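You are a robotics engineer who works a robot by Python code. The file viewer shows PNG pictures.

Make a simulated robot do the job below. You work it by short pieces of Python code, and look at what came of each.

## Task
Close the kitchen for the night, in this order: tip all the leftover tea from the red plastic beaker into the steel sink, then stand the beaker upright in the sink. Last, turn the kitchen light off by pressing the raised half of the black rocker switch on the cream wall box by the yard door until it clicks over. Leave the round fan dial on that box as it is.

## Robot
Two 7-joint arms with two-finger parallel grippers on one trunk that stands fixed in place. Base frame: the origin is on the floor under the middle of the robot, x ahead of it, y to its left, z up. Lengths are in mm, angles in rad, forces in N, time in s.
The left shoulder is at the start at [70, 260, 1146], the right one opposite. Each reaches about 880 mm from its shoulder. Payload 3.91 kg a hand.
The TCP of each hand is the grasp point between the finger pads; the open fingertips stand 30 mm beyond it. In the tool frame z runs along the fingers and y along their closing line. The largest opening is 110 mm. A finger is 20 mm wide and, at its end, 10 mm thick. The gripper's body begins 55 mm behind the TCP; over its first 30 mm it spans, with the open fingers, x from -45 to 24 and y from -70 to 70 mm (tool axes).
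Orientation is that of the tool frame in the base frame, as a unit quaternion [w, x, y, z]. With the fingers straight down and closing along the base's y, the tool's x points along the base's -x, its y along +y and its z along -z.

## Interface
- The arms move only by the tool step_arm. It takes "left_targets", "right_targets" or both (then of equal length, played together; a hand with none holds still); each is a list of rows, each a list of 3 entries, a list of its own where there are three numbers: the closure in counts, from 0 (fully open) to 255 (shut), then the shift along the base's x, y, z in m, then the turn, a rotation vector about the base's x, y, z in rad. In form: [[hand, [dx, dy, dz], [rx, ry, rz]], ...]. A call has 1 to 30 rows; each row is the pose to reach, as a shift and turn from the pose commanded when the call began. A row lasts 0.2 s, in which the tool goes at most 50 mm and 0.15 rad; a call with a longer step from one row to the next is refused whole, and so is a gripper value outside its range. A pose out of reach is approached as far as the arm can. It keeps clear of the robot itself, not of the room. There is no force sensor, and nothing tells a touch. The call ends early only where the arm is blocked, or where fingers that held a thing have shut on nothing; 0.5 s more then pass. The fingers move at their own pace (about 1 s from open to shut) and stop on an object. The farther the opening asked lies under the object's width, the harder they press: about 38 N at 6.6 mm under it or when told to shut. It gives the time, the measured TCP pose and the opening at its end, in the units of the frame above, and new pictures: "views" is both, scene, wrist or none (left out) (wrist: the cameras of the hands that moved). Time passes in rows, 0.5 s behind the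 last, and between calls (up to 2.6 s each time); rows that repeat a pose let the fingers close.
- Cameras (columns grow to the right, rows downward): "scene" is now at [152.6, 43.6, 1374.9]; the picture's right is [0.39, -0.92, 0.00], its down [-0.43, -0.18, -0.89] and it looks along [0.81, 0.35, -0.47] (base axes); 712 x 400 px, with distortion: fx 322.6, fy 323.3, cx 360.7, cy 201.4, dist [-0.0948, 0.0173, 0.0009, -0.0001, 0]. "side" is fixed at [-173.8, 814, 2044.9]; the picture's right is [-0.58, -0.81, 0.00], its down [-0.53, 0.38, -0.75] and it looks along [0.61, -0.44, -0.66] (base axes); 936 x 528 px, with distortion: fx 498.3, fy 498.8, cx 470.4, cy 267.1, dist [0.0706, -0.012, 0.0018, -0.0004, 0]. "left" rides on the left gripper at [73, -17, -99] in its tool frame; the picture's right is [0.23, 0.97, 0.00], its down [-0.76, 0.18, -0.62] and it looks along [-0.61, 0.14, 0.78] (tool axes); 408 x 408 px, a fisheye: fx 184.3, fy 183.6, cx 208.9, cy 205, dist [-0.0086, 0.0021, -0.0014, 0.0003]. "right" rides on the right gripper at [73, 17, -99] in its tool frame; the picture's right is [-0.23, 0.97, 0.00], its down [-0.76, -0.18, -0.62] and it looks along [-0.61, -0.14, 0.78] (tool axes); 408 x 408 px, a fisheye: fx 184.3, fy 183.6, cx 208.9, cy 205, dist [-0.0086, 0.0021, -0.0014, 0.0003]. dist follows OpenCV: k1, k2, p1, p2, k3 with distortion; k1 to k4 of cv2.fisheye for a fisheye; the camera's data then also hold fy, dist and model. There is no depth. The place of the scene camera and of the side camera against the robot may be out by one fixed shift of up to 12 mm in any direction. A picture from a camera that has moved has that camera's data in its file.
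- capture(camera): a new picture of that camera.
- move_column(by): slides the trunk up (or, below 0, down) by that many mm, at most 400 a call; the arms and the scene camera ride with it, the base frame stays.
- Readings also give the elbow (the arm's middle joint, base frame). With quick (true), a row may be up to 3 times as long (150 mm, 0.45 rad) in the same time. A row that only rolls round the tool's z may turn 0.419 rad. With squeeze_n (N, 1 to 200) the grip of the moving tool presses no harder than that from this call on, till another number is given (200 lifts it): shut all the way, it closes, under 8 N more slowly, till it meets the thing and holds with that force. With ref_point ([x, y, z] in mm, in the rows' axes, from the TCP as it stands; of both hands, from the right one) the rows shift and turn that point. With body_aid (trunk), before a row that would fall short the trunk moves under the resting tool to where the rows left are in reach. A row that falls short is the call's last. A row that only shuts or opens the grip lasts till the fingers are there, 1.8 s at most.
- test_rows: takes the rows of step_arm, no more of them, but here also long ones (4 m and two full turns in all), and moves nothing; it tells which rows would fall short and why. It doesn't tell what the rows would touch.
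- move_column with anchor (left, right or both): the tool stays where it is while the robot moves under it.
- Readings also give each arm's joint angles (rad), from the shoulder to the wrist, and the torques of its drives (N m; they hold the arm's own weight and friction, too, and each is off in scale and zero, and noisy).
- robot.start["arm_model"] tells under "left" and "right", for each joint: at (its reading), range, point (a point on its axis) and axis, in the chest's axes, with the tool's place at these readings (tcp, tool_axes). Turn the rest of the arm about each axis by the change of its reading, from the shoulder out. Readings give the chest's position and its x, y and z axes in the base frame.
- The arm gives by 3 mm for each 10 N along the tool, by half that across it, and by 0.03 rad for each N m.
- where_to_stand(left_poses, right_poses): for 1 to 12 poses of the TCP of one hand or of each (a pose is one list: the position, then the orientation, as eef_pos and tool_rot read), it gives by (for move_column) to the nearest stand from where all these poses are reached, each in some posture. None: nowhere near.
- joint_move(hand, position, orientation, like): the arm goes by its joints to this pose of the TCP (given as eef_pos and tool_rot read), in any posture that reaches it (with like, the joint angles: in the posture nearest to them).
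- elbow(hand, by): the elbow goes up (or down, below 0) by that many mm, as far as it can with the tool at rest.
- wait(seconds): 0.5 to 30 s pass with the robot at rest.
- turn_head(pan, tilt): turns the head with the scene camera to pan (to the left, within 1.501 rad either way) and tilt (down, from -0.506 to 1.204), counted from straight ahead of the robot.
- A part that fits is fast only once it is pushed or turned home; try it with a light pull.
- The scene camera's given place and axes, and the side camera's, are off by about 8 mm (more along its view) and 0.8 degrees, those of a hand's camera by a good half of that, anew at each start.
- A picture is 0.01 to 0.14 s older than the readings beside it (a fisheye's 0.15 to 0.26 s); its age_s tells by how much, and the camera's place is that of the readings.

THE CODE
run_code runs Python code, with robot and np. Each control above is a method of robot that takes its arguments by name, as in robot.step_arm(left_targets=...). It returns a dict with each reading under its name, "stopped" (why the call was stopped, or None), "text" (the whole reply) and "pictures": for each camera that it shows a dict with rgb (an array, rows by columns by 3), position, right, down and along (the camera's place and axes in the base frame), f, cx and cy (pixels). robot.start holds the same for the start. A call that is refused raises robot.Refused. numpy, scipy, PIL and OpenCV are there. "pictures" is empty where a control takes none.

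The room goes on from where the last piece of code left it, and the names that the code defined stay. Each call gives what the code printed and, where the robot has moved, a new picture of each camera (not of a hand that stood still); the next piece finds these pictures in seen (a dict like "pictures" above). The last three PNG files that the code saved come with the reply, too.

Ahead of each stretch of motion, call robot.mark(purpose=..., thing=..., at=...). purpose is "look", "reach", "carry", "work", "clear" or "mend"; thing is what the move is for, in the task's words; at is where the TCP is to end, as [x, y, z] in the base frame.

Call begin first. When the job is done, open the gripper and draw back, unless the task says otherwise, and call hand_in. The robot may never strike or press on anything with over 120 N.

Request:
begin()

```text
The code runs in /workdir/runs/start0.
time_s: 0.0
left_eef_pos: [525.1, 426.5, 1097.6]
left_tool_rot: [0.0, 0.0, 1.0, 0.0]
left_gripper_width: 110.0
left_joint angles: [-0.62, 2.519, 0.536, 1.59, -1.206, 0.716, 2.274]
left_joint torques: [15.59, 7.41, 1.95, -5.84, -0.12, 0.16, 0.01]
left_elbow: [273.4, 469.4, 1387.5]
right_eef_pos: [523.6, -426.3, 1273.2]
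right_tool_rot: [0.0, 0.0, 1.0, 0.0]
right_gripper_width: 110.0
right_joint angles: [2.606, 0.197, 2.539, 1.042, 1.438, 1.419, -2.318]
right_joint torques: [13.31, -7.44, 2.06, -6.05, -0.08, 0.02, -0.25]
right_elbow: [280.4, -352.9, 1451.8]
trunk travel left (down, up): [-656.0, 284.0]
chest position: [0.8, -0.4, 1145.2]
chest axes: [[1.0, -0.0001, -0.0002], [0.0001, 1.0, 0.0], [0.0002, 0.0, 1.0]]
head pan, tilt: [0.403, 0.483]
at 0 s; pictures: scene, right, left, side
```

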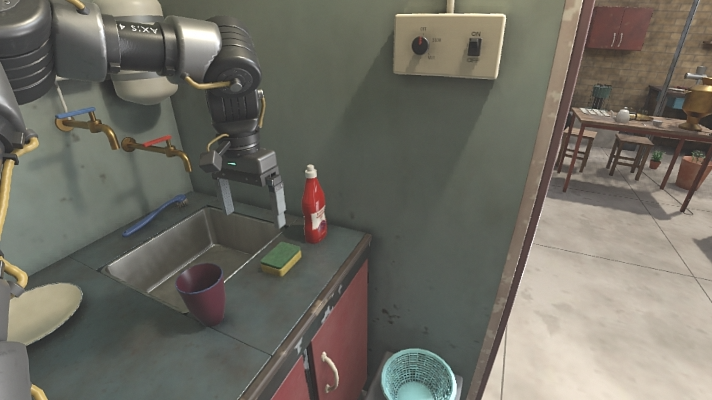

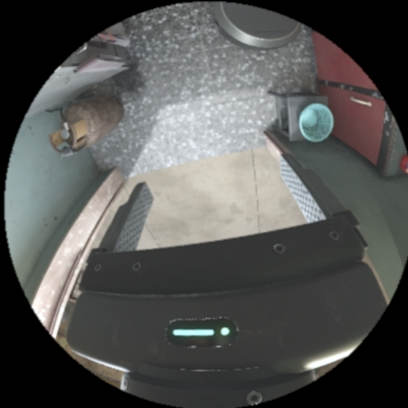

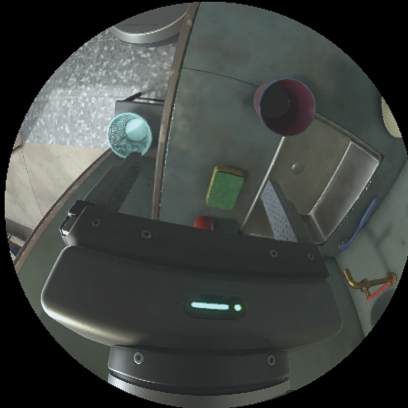

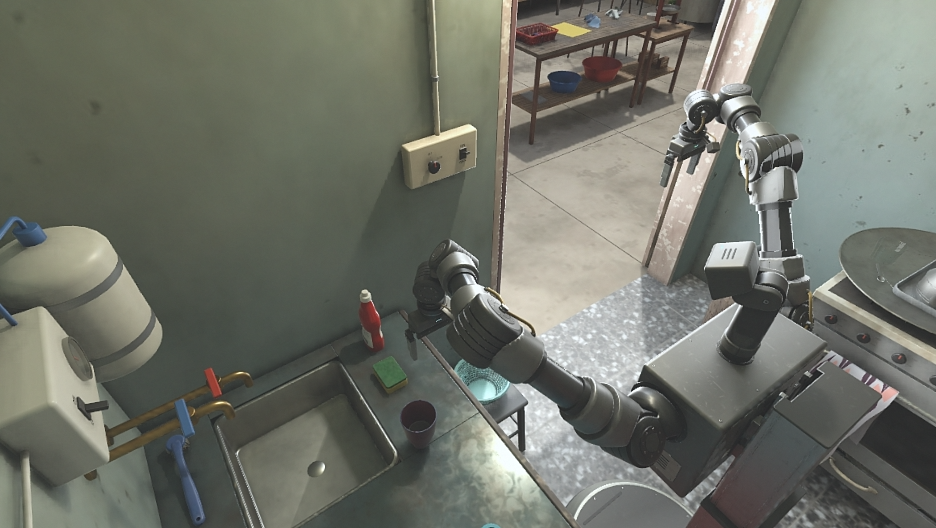

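```python
import cv2, json
from PIL import Image
from scipy.spatial.transform import Rotation as Rot
S=robot.start
print(S.keys())
for k,p in S['pictures'].items():
    print(k,{a:(b if a!='rgb' else b.shape) for a,b in p.items()})
print(json.dumps(S['arm_model'],default=str))
def crop(p,x0,y0,x1,y1,s,name):
    im=Image.fromarray(p['rgb'][y0:y1,x0:x1]).resize(((x1-x0)*s,(y1-y0)*s),Image.BICUBIC); im.save(name)
P0=S['pictures']
crop(P0['scene'],380,0,520,100,7,'a.png')
crop(P0['scene'],80,150,380,360,4,'b.png')
crop(P0['side'],190,270,520,528,4,'c.png')
```

```text
dict_keys(['stopped', 'text', 'time_s', 'left_eef_pos', 'left_tool_rot', 'left_gripper_width', 'left_joint angles', 'left_joint torques', 'left_elbow', 'right_eef_pos', 'right_tool_rot', 'right_gripper_width', 'right_joint angles', 'right_joint torques', 'right_elbow', 'trunk travel left (down, up)', 'chest position', 'chest axes', 'head pan, tilt', 'pictures', 'arm_model'])
scene {'position': array([ 152.6,   43.6, 1374.9]), 'right': array([ 0.3919, -0.92  ,  0.    ]), 'down': array([-0.428 , -0.1823, -0.8852]), 'along': array([ 0.8144,  0.3469, -0.4652]), 'f': 322.6, 'cx': 360.7, 'cy': 201.4, 'fy': 323.3, 'dist': array([-0.0948,  0.0173,  0.0009, -0.0001,  0.    ]), 'model': 'radial', 'age_s': 0.039, 'rgb': (400, 712, 3)}
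right {'position': array([ 451.5, -407.6, 1372.7]), 'right': array([ 2.276e-01,  9.737e-01, -2.000e-04]), 'down': array([ 0.7616, -0.178 ,  0.6231]), 'along': array([ 0.6068, -0.1419, -0.7821]), 'f': 184.3, 'cx': 208.9, 'cy': 205.0, 'fy': 183.6, 'dist': array([-0.0086,  0.0021, -0.0014,  0.0003]), 'model': 'fisheye', 'age_s': 0.197, 'rgb': (408, 408, 3)}
left {'position': array([ 452. ,  409.2, 1193.9]), 'right': array([-2.272e-01,  9.739e-01,  4.000e-04]), 'down': array([0.7606, 0.1772, 0.6246]), 'along': array([ 0.6082,  0.1422, -0.7809]), 'f': 184.3, 'cx': 208.9, 'cy': 205.0, 'fy': 183.6, 'dist': array([-0.0086,  0.0021, -0.0014,  0.0003]), 'model': 'fisheye', 'age_s': 0.17, 'rgb': (408, 408, 3)}
side {'position': array([-173.8,  814. , 2044.9]), 'right': array([-0.5814, -0.8136,  0.    ]), 'down': array([-0.5345,  0.382 , -0.7539]), 'along': array([ 0.6134, -0.4383, -0.657 ]), 'f': 498.3, 'cx': 470.4, 'cy': 267.1, 'fy': 498.8, 'dist': array([ 0.0706, -0.012 ,  0.0018, -0.0004,  0.    ]), 'model': 'radial', 'age_s': 0.032, 'rgb': (528, 936, 3)}
{"left": {"at": [-0.61872, 2.51886, 0.53529, 1.58912, -1.2062, 0.71593, 2.27347], "range": [[-1.15192, 2.96706], [-0.40143, 2.56563], [-2.56563, 2.56563], [0.03491, 2.51327], [-1.46608, 1.46608], [-2.00713, 2.00713], [-3.00197, 3.00197]], "point": [[69.8, 187.8, 0.1], [69.8, 260.1, 0.1], [123.3, 326.3, 75.2], [275.1, 468.0, 242.6], [490.9, 387.2, 200.6], [523.8, 426.0, 142.2], [523.8, 426.1, 87.2]], "axis": [[0.0, -1.0, 0.0], [0.8147, 0.0, -0.5799], [-0.4711, -0.5832, -0.6618], [0.1246, 0.6987, -0.7045], [-0.487, -0.5755, -0.657], [-0.7632, 0.6462, -0.0004], [-0.0008, -0.0004, 1.0]], "slides": [false, false, false, false, false, false, false], "tcp": [523.9, 426.1, -47.8], "tool_axes": [[-1.0, -0.0001, -0.0008], [-0.0001, 1.0,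 0.0004], [0.0008, 0.0004, -1.0]]}, "right": {"at": [2.60647, 0.19687, 2.53998, 1.04214, 1.43815, 1.41913, -2.31832], "range": [[-1.15192, 2.96706], [-0.40143, 2.56563], [-2.56563, 2.56563], [0.03491, 2.51327], [-1.46608, 1.46608], [-2.00713, 2.00713], [-3.00197, 3.00197]], "point": [[69.8, -187.8, 0.1], [69.8, -260.2, 0.1], [126.6, -282.4, 95.8], [279.2, -351.4, 303.3], [471.7, -482.1, 329.4], [523.8, -425.9, 317.7], [523.9, -425.9, 262.7]], "axis": [[0.0, -1.0, 0.0], [0.8603, 0.0, -0.5098], [0.5, -0.1957, 0.8436], [0.5692, 0.8085, -0.1498], [0.1024, 0.111, 0.9885], [-0.7333, 0.6799, -0.0003], [0.0003, -0.0001, -1.0]], "slides": [false, false, false, false, false, false, false], "tcp": [523.9, -426.0, 127.7], "tool_axes": [[-1.0, 0.0, -0.0003], [0.0, 1.0, -0.0001], [0.0003, -0.0001, -1.0]]}}
at 0 s; pictures: a.png, b.png, c.png
```

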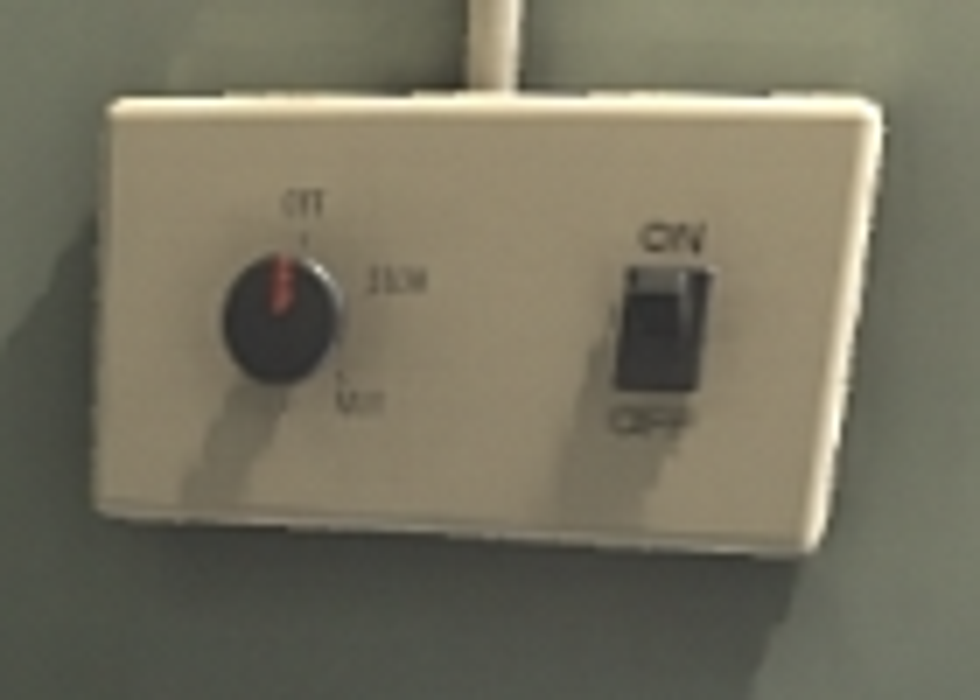

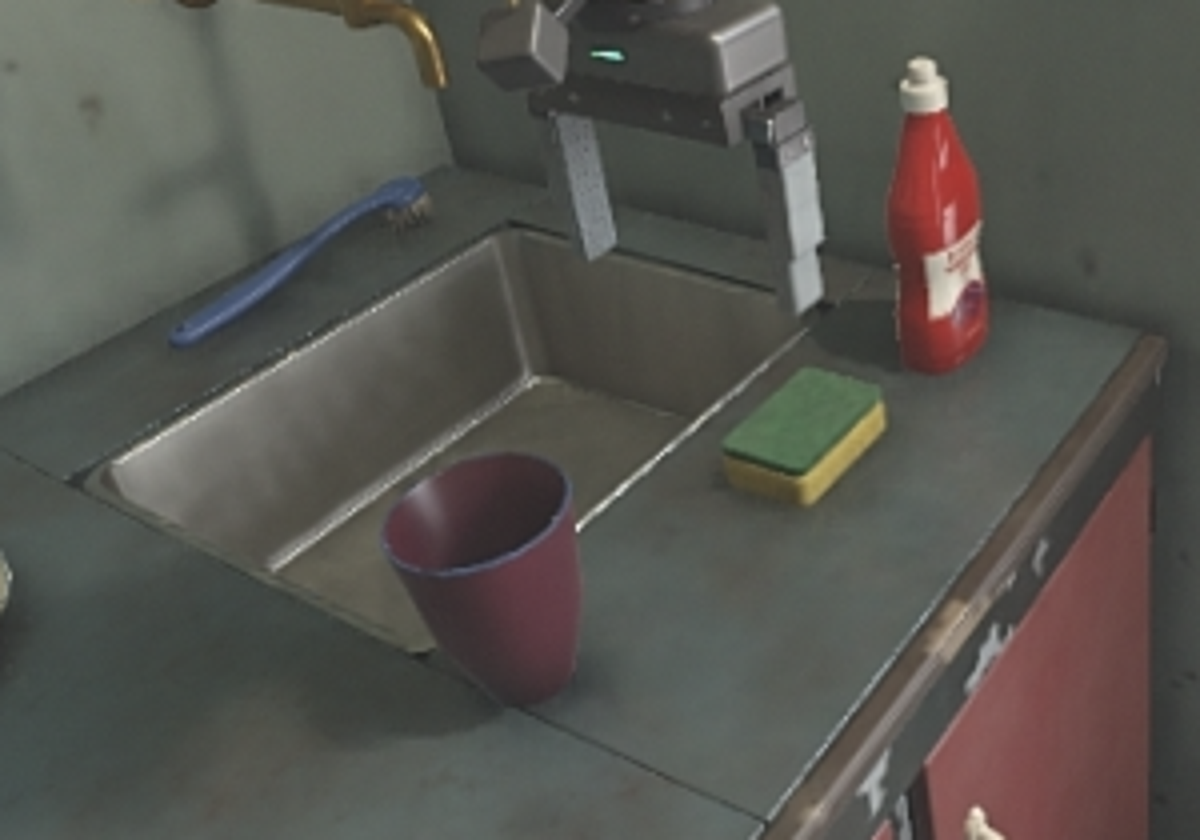

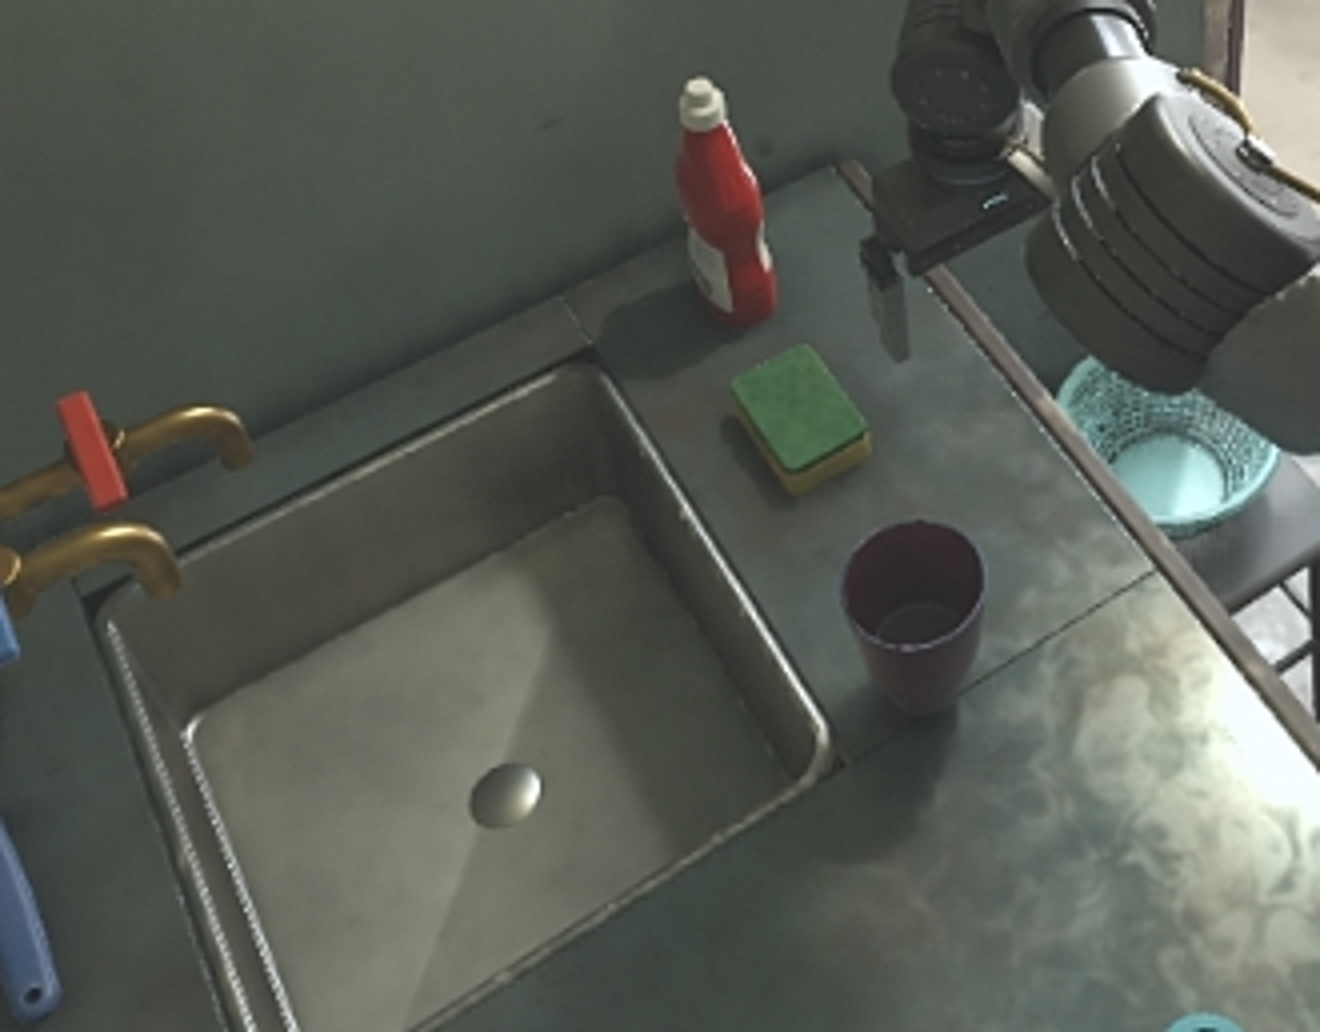

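```python
def K(p): return np.array([[p['f'],0,p['cx']],[0,p['fy'],p['cy']],[0,0,1.]])
def RR(p): return np.array([p['right'],p['down'],p['along']],float)
def ray(p,u,v):
    pt=np.array([[[u,v]]],float)
    if p['model']=='fisheye': q=cv2.fisheye.undistortPoints(pt,K(p),np.array(p['dist'],float))
    else: q=cv2.undistortPointsIter(pt,K(p),np.array(p['dist'],float),None,None,(3,100,1e-9))
    d=np.array([q[0,0,0],q[0,0,1],1.])@RR(p)
    return np.array(p['position'],float),d/np.linalg.norm(d)
def proj(p,X):
    X=np.atleast_2d(np.array(X,float)); c=(X-p['position'])@RR(p).T
    if p['model']=='fisheye':
        r=np.hypot(c[:,0],c[:,1]); th=np.arctan2(r,c[:,2]); k=p['dist']
        td=th*(1+k[0]*th**2+k[1]*th**4+k[2]*th**6+k[3]*th**8)
        return np.c_[p['f']*td*c[:,0]/r+p['cx'],p['fy']*td*c[:,1]/r+p['cy']]
    return cv2.projectPoints(c,np.zeros(3),np.zeros(3),K(p),np.array(p['dist'],float))[0][:,0]
def tri(*obs):
    A=np.zeros((3,3));b=np.zeros(3);rs=[]
    for p,u,v in obs:
        o,d=ray(p,u,v);M=np.eye(3)-np.outer(d,d);A+=M;b+=M@o;rs.append((o,M))
    X=np.linalg.solve(A,b)
    return X.round(1),[round(float(np.linalg.norm(M@(X-o))),1) for o,M in rs]
def onz(p,u,v,z):
    o,d=ray(p,u,v);return (o+d*(z-o[2])/d[2]).round(1)
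def onx(p,u,v,x):
    o,d=ray(p,u,v);return (o+d*(x-o[0])/d[0]).round(1)
crop(P0['side'],390,110,490,200,10,'a.png')
crop(P0['left'],170,50,408,290,5,'b.png')
sc,sd,lf=P0['scene'],P0['side'],P0['left']
B=lambda x,y:(sc,80+(x+.5)/4-.5,150+(y+.5)/4-.5)
C=lambda x,y:(sd,190+(x+.5)/4-.5,270+(y+.5)/4-.5)
print('cap',tri(B(921,64),C(700,88)))
print('sink hole corners',tri(B(510,221),C(80,597)),tri(B(832,304),C(594,345)),tri(B(422,657),C(846,764)))
print('seam edge',tri(B(762,824),C(1155,572)))
print('counter corner',tri(B(1143,333),C(836,168)))
print('rim centre',tri(B(478,513),C(914,584)))
print('floor corner',tri(B(533,378),C(187,735)))
print('sponge',tri(B(805,367),C(733,383)),tri(B(880,385),C(805,345)),tri(B(803,472),C(868,428)),tri(B(722,446),C(790,473)))
```

```text
cap (array([ 818.7,  468.5, 1072. ]), [2.6, 2.6])
sink hole corners (array([853. , 937.9, 840. ]), [1.7, 1.7]) (array([838.2, 578.4, 851.8]), [2.6, 2.6]) (array([447.4, 584.8, 844.5]), [0.9, 0.9])
seam edge (array([439.5, 349. , 849.9]), [0.1, 0.1])
counter corner (array([892.1, 342.4, 853.4]), [2.1, 2.1])
rim centre (array([462.5, 517. , 960.3]), [0.1, 0.1])
floor corner (array([820.3, 920.7, 694. ]), [0.0, 0.0])
sponge (array([722.9, 517.9, 882.4]), [1.6, 1.6]) (array([723.3, 459.5, 883.2]), [0.8, 0.8]) (array([634.7, 457.7, 878.8]), [1.3, 1.3]) (array([635.3, 519.6, 877.5]), [0.6, 0.6])
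at 0 s; pictures: a.png, b.png
```

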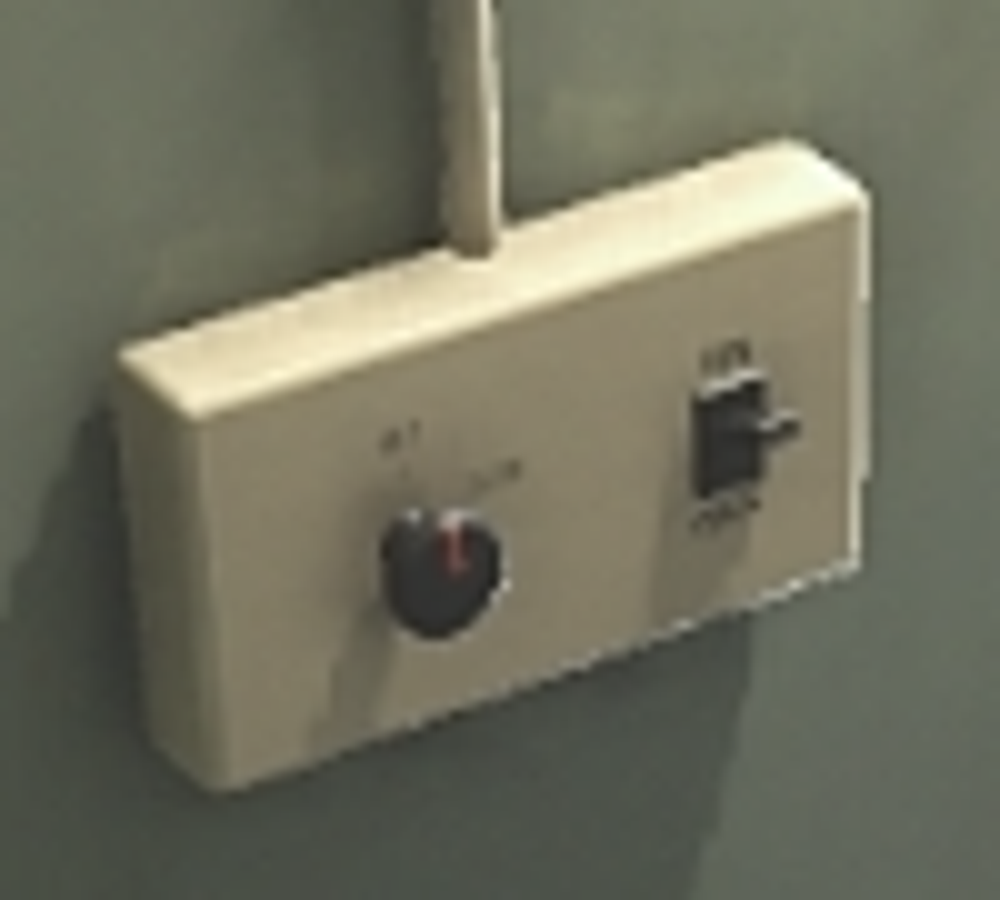

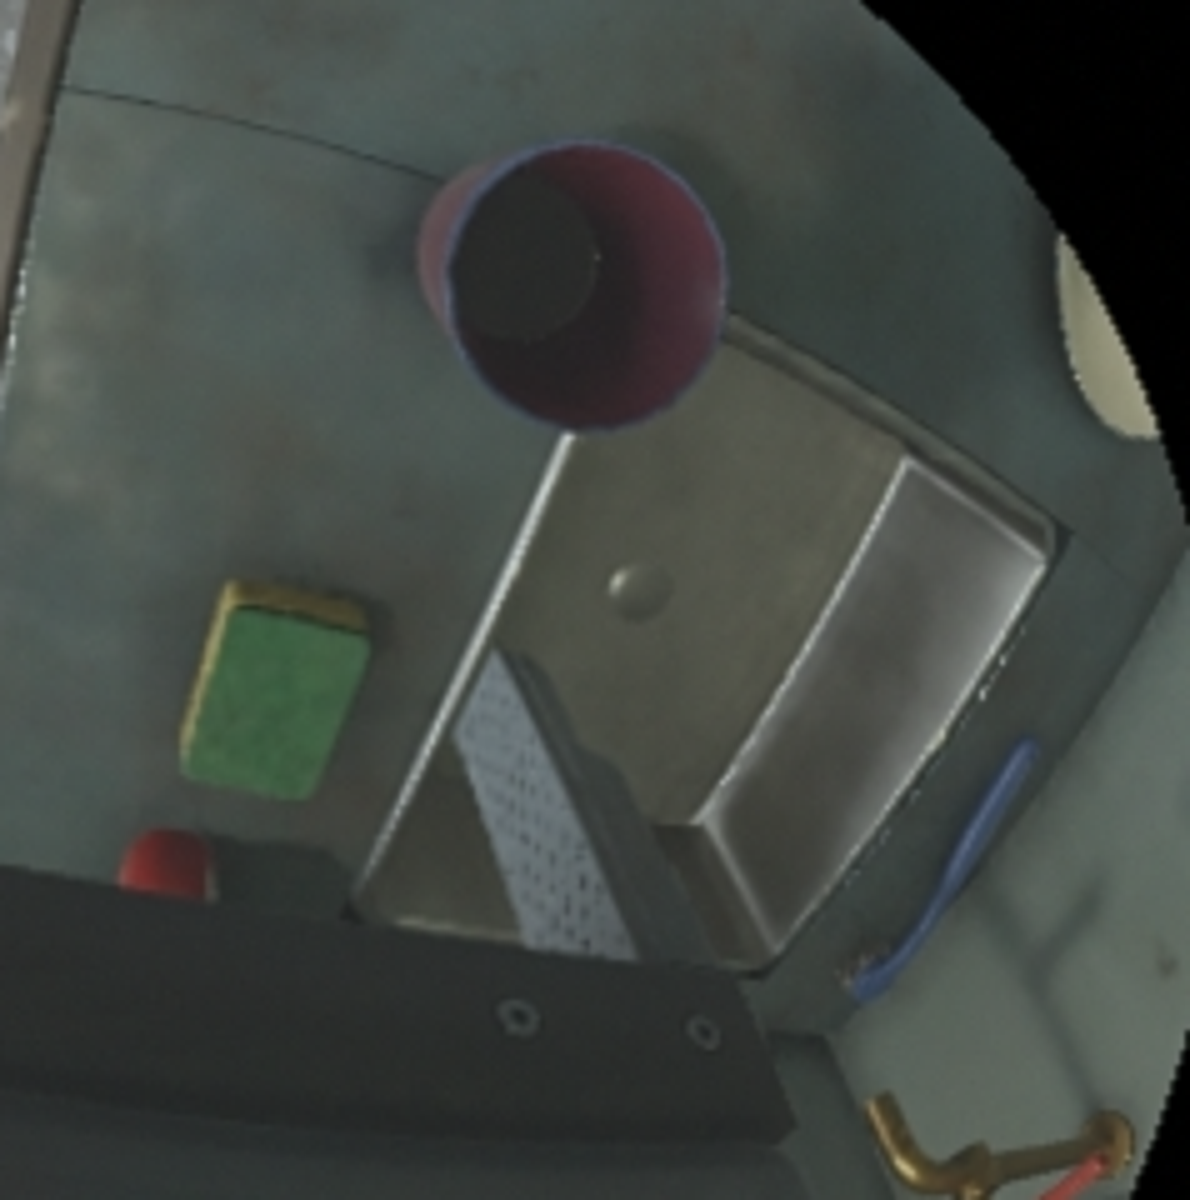

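```python
from scipy.optimize import least_squares
cams={'sc':sc,'sd':sd,'lf':lf}
b=lambda x,y:('sc',80+(x+.5)/4-.5,150+(y+.5)/4-.5)
c=lambda x,y:('sd',190+(x+.5)/4-.5,270+(y+.5)/4-.5)
l=lambda x,y:('lf',170+(x+.5)/5-.5,50+(y+.5)/5-.5)
a1=lambda x,y:('sc',380+(x+.5)/7-.5,0+(y+.5)/7-.5)
a2=lambda x,y:('sd',390+(x+.5)/10-.5,110+(y+.5)/10-.5)
pts={'seam':[b(762,824),c(1155,572),l(62,88)],
'hFR':[b(832,304),c(594,345),l(346,915)],
'hFL':[b(510,221),c(80,597),l(765,980)],
'hNL':[b(66,482),l(1072,532)],
'hNR':[b(422,657),c(846,764)],
'cc':[b(1143,333),c(836,168)],
'flFL':[b(533,378),c(187,735),l(700,822)],
'drain':[c(506,796),l(641,592)],
's1':[b(805,367),c(733,383),l(308,800)],'s2':[b(880,385),c(805,345),l(186,772)],
's3':[b(803,472),c(868,428),l(240,603)],'s4':[b(722,446),c(790,473),l(371,635)],
'tapR':[b(438,84),c(238,462),l(878,1100)],
'brush':[b(183,333),c(33,994),l(1025,750)],
'cap':[b(921,64),c(700,88)],
'boxTL':[a1(110,106),a2(198,415)],'boxTR':[a1(876,108),a2(864,195)],'boxBR':[a1(815,548),a2(858,570)],'boxBL':[a1(98,512),a2(228,792)],
'dial':[a1(280,310),a2(458,572)],'ON':[a1(673,239),a2(726,355)],'OFF':[a1(652,422),a2(726,515)],
}
def adj(p,v):
    q=dict(p);R=Rot.from_rotvec(v[3:]).as_matrix()
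    q['position']=p['position']+v[:3]
    for k in('right','down','along'):q[k]=R@p[k]
    return q
def bundle(cams,pts,extra,sig):
    cn=list(cams);pn=list(pts)
    x0=np.r_[np.zeros(6*len(cn)),np.concatenate([tri(*[(cams[k],u,v) for k,u,v in pts[n]])[0] for n in pn])]
    def un(x): return {k:adj(cams[k],x[6*i:6*i+6]) for i,k in enumerate(cn)},dict(zip(pn,x[6*len(cn):].reshape(-1,3)))
    def res(x):
        cs,X=un(x);r=[]
        for i,k in enumerate(cn): r+=list(x[6*i:6*i+3]/sig[k][0])+list(x[6*i+3:6*i+6]/sig[k][1])
        for n in pn:
            for k,u,v in pts[n]: r+=list((proj(cs[k],X[n])[0]-[u,v])/0.7)
        return np.r_[r,extra(cs,X)]
    s=least_squares(res,x0,x_scale='jac',loss='soft_l1')
    print('cost',s.cost)
    for i,k in enumerate(cn):print(k,s.x[6*i:6*i+3].round(1),np.degrees(s.x[6*i+3:6*i+6]).round(2))
    return un(s.x)
def extra(cs,X):
    z=np.array([X[n][2] for n in('seam','hFR','hFL','hNL','hNR','cc')])
    return np.r_[(z-z.mean())/1.0,X['boxTL'][2]-X['boxTR'][2],X['boxBL'][2]-X['boxBR'][2],(X['boxTL']-X['boxBL'])[:2]/2,(X['boxTR']-X['boxBR'])[:2]/2]
sig={'sc':(7,.009),'sd':(7,.009),'lf':(2.5,.005)}
cs,X=bundle(cams,pts,extra,sig)
for n in X:print(n,X[n].round(1))
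crop(sc,190,130,300,240,9,'a.png')
crop(sc,160,245,250,335,10,'b.png')
crop(sd,385,385,455,465,12,'c.png')
```

```text
cost 15.69786801106946
sc [-8.8 -7.3 -9.4] [0.26 0.72 0.26]
sd [-0.6  2.3 -6.2] [0.29 0.68 0.15]
lf [0.8 0.4 1.5] [-0.06 -0.04 -0.07]
seam [432.2 354.  821.9]
hFR [832.1 588.4 822.1]
hFL [840.3 948.4 821.7]
hNL [437.9 949.8 821.9]
hNR [436.5 593.5 822. ]
cc [890.5 348.3 822. ]
flFL [809.7 933.2 669.2]
drain [636.9 768.7 662.1]
s1 [717.3 526.  856.7]
s2 [717.2 466.1 856. ]
s3 [626.4 466.  853.1]
s4 [627.2 527.3 852.4]
tapR [ 718.3  829.7 1017.8]
brush [ 583.8 1031.2  832.3]
cap [ 815.3  475.  1048. ]
boxTL [ 866.6  268.9 1398.8]
boxTR [ 868.5   53.7 1398.6]
boxBR [ 868.5   53.5 1282.9]
boxBL [ 867.   269.1 1282.8]
dial [ 841.7  207.8 1343.8]
ON [ 866.8  102.6 1364.5]
OFF [ 866.8  102.7 1315.5]
at 0 s; pictures: a.png, b.png, c.png
```

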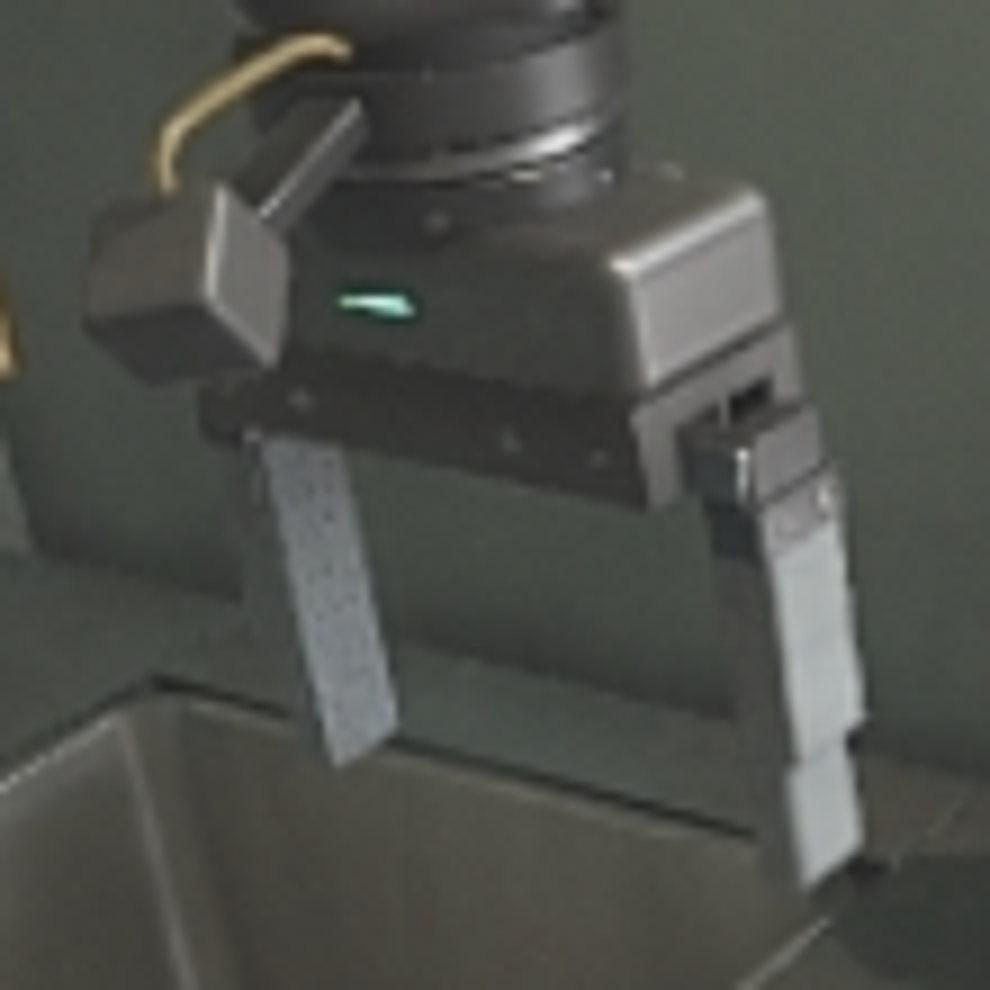

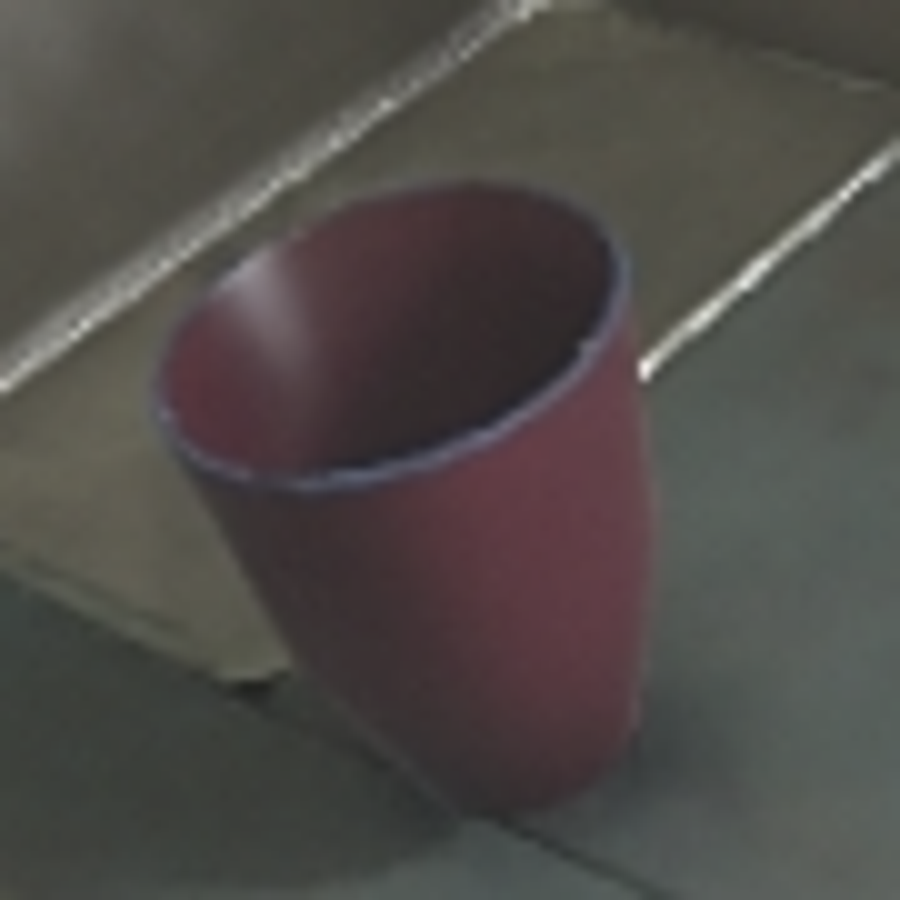

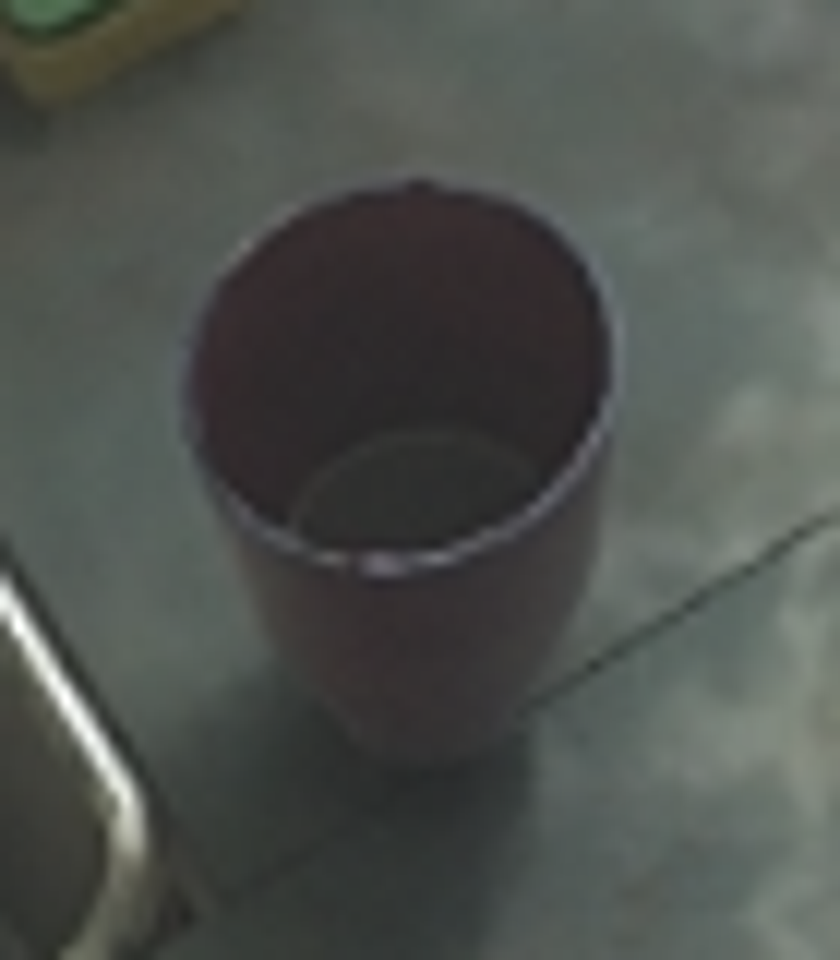

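```python
def q2R(q): return Rot.from_quat([q[1],q[2],q[3],q[0]]).as_matrix()
def R2q(R):
    q=Rot.from_matrix(R).as_quat();return [q[3],q[0],q[1],q[2]]
def tips(r,h):
    R=q2R(r[h+'_tool_rot']);p=np.array(r[h+'_eef_pos']);w=r[h+'_gripper_width']/2
    return np.array([p+R@[x,y,30] for y in(w,w+10,-w,-w-10) for x in(10,-10)])
def show(p,box,s,name,Xs=(),gain=1):
    x0,y0,x1,y1=box
    im=np.array(Image.fromarray(np.clip(p['rgb'][y0:y1,x0:x1]*float(gain),0,255).astype('uint8')).resize(((x1-x0)*s,(y1-y0)*s),Image.BICUBIC))
    for Xx,col in zip(Xs,[(255,255,0),(0,255,255),(255,0,255),(0,255,0),(255,0,0)]):
        for u,v in proj(p,Xx): cv2.circle(im,(int(round((u-x0+.5)*s-.5)),int(round((v-y0+.5)*s-.5))),2,col,-1)
    Image.fromarray(im).save(name)
show(cs['sc'],(190,130,300,240),9,'a.png',[tips(S,'left')])
show(cs['sd'],(640,120,730,210),10,'b.png',[tips(S,'right')])
show(cs['lf'],(60,120,320,260),5,'c.png',[tips(S,'left')],1.5)
```

```text
at 0 s; pictures: a.png, b.png, c.png
```

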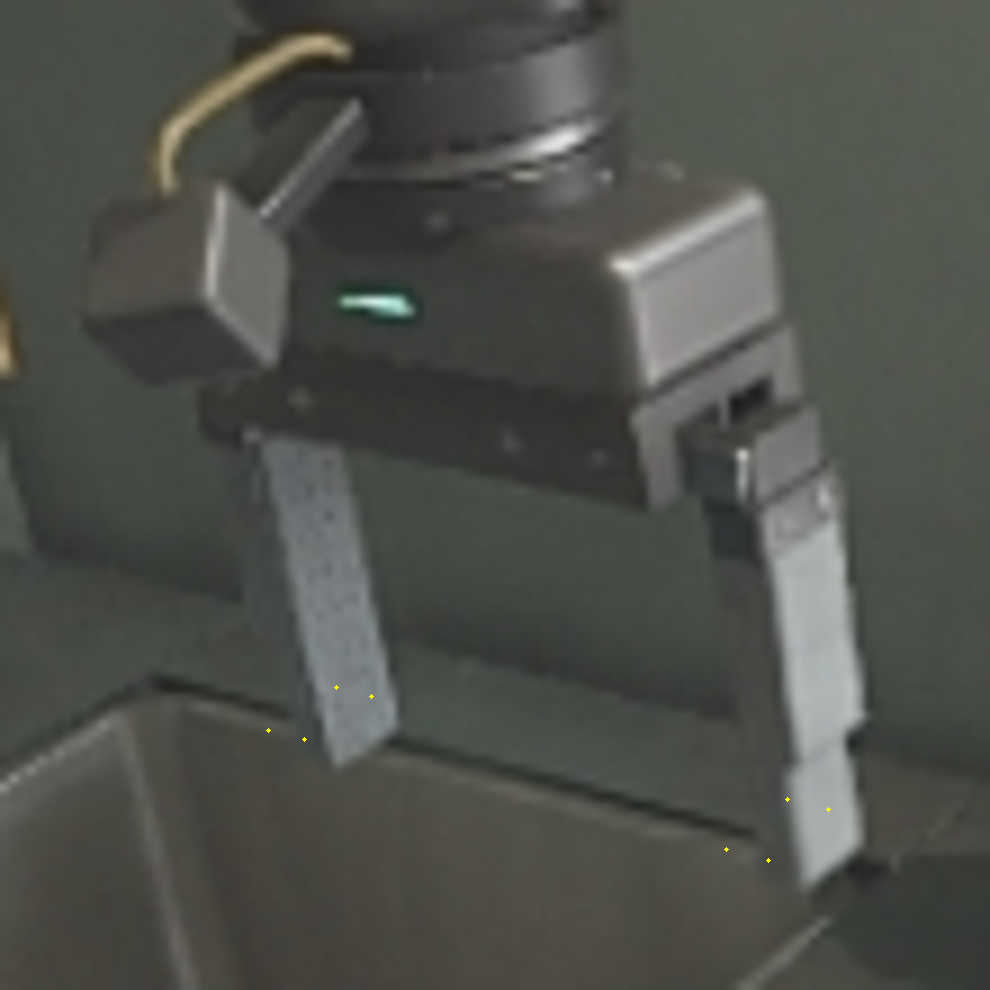

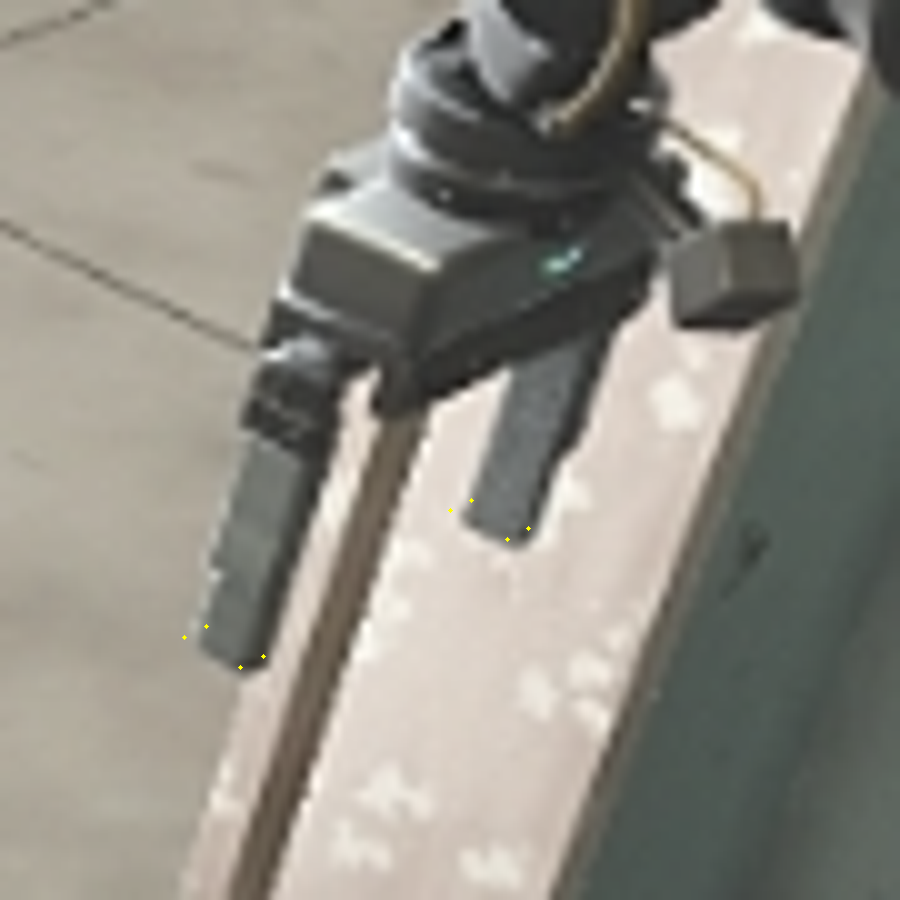

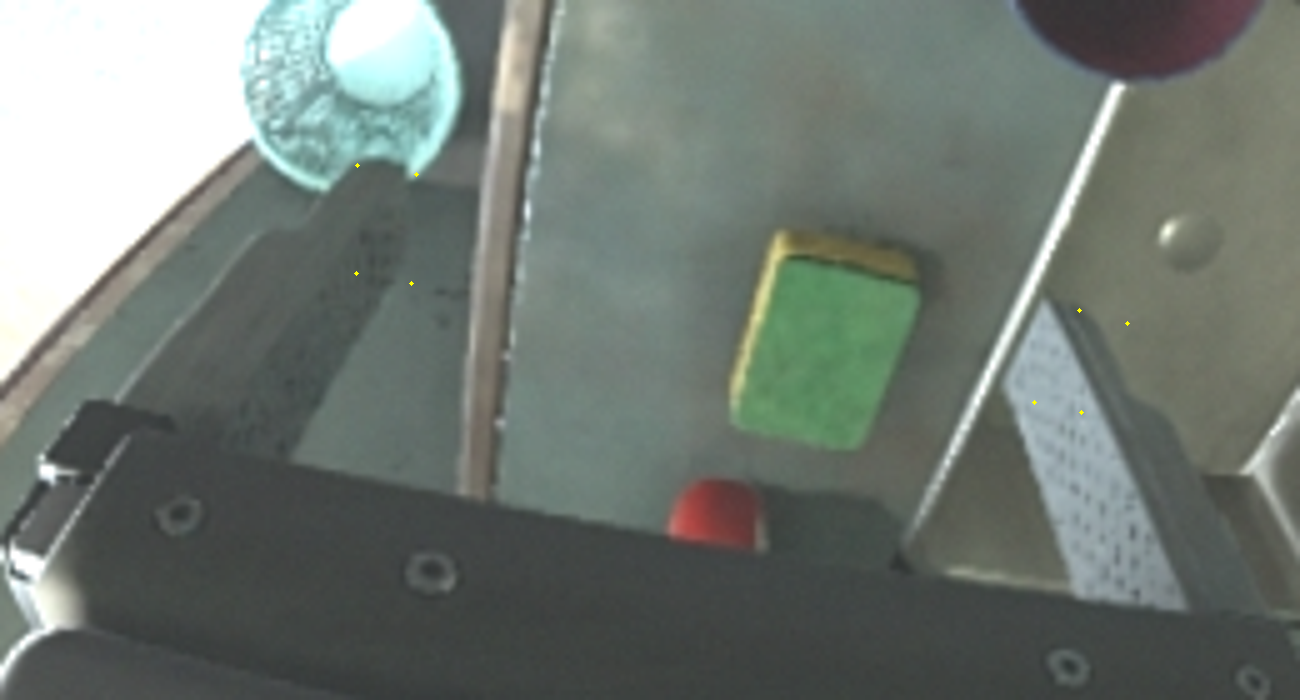

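```python
def cp(k,x0,y0,s): return lambda x,y:(k,x0+(x+.5)/s-.5,y0+(y+.5)/s-.5)
TL=tips(S,'left');TR=tips(S,'right')
f1=cp('sc',190,130,9);f2=cp('sd',640,120,10);f3=cp('lf',60,120,5)
known=[(TL[0],f1(335,768)),(TL[1],f1(399,727)),(TL[6],f1(808,889)),(TL[7],f1(865,846)),
(TR[2],f2(250,675)),(TR[3],f2(196,648)),(TR[4],f2(516,549)),(TR[5],f2(461,522)),
(TL[0],f3(1045,297)),(TL[1],f3(1003,385)),(TL[4],f3(408,163)),(TL[6],f3(357,157))]
r1=cp('sc',160,245,10);r2=cp('sd',385,385,12)
rim=[r1(*t) for t in[(158,400),(200,463),(310,485),(430,463),(540,405),(605,330),(622,270),(580,205),(470,178),(350,200),(250,260),(185,325)]]+\
[r2(*t) for t in[(185,390),(215,490),(290,548),(385,567),(480,540),(570,465),(618,360),(590,255),(510,195),(420,178),(300,210),(220,290)]]+\
[l(*t) for t in[(447,275),(470,195),(530,150),(600,143),(680,180),(722,250),(720,335),(670,403),(590,432),(510,410),(460,345)]]
pts['rim']=[b(478,513),c(914,584)]
def rimres(cs,C,r): return np.array([np.hypot(*(onz_(cs[k],u,v,C[2])-C)[:2])-r for k,u,v in rim])
def onz_(p,u,v,z):
    o,d=ray(p,u,v);return o+d*(z-o[2])/d[2]
def extra2(cs,X):
    rr=rimres(cs,X['rim'],0)
    return np.r_[extra(cs,X),np.concatenate([(proj(cs[k],Pk)[0]-[u,v])/(1.8 if k=='lf' else 0.9) for Pk,(k,u,v) in known]),(rr-rr.mean())/1.0]
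sig={'sc':(8,.010),'sd':(8,.010),'lf':(3.5,.006)}
cs,X=bundle(cams,pts,extra2,sig)
for n in X:print(n,X[n].round(1))
print(rimres(cs,X['rim'],0).round(1))
for Pk,(k,u,v) in known: print(k,(proj(cs[k],Pk)[0]-[u,v]).round(1))
def circ(C,r,n=40,R=np.eye(3)):
    t=np.linspace(0,2*np.pi,n,endpoint=False);return np.array(C)+(np.c_[np.cos(t),np.sin(t),0*t]*r)@R.T
zc=X['seam'][2];Cc=X['rim']
rings=[circ(Cc,42),circ([Cc[0],Cc[1],zc],25),circ([Cc[0],Cc[1],(zc+Cc[2])/2],37)]
show(cs['sc'],(160,245,250,335),10,'a.png',rings,1.4)
show(cs['sd'],(385,385,455,465),12,'b.png',rings,1.4)
show(cs['lf'],(240,65,330,150),10,'c.png',rings,1.6)
```

```text
cost 26.40451246901623
sc [-8.4 -0.6 -3.7] [0.23 0.7  0.32]
sd [ 1.5  3.7 -6.1] [0.21 0.67 0.21]
lf [-1.6  3.8  9.4] [-0.06  0.02 -0.  ]
seam [430.  358.  832.3]
hFR [826.4 591.1 832.5]
hFL [833.9 948.2 832.1]
hNL [434.9 948.7 832.3]
hNR [434.  595.6 832.3]
cc [884.8 353.  832.4]
flFL [803.7 932.8 680.7]
drain [632.1 769.5 674.2]
s1 [712.7 529.1 866.6]
s2 [712.6 469.6 866.1]
s3 [622.5 469.4 863.1]
s4 [623.3 530.3 862.4]
tapR [ 713.3  830.6 1026.4]
brush [ 579.5 1030.   842.4]
cap [ 810.1  478.9 1056.4]
boxTL [ 861.5  274.7 1404.6]
boxTR [ 863.9   61.1 1404.4]
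boxBR [ 863.9   60.8 1289.5]
boxBL [ 861.9  274.9 1289.5]
dial [ 836.9  214.  1350. ]
ON [ 862.1  109.6 1370.6]
OFF [ 862.   109.7 1322. ]
rim [451.5 527.5 949.8]
[44.4 44.6 44.3 44.6 44.4 43.4 43.6 44.1 45.9 46.6 43.7 43.5 43.9 44.6
 44.4 44.3 42.8 42.  44.  44.9 44.3 43.9 43.7 42.7 43.9 45.  44.1 43.4
 43.9 44.2 44.4 43.7 44.2 45.  44. ]
sc [-0.1  0.2]
sc [ 0.2 -0.2]
sc [-0.8  0.4]
sc [-0.5 -0.4]
sd [0.1 0.2]
sd [-0.1 -0.2]
sd [ 0.2 -0. ]
sd [-0.  -0.2]
lf [-0.4 -0.3]
lf [-0.3 -0.2]
lf [0.4 0.6]
lf [-0.5  0.2]
at 0 s; pictures: a.png, b.png, c.png
```

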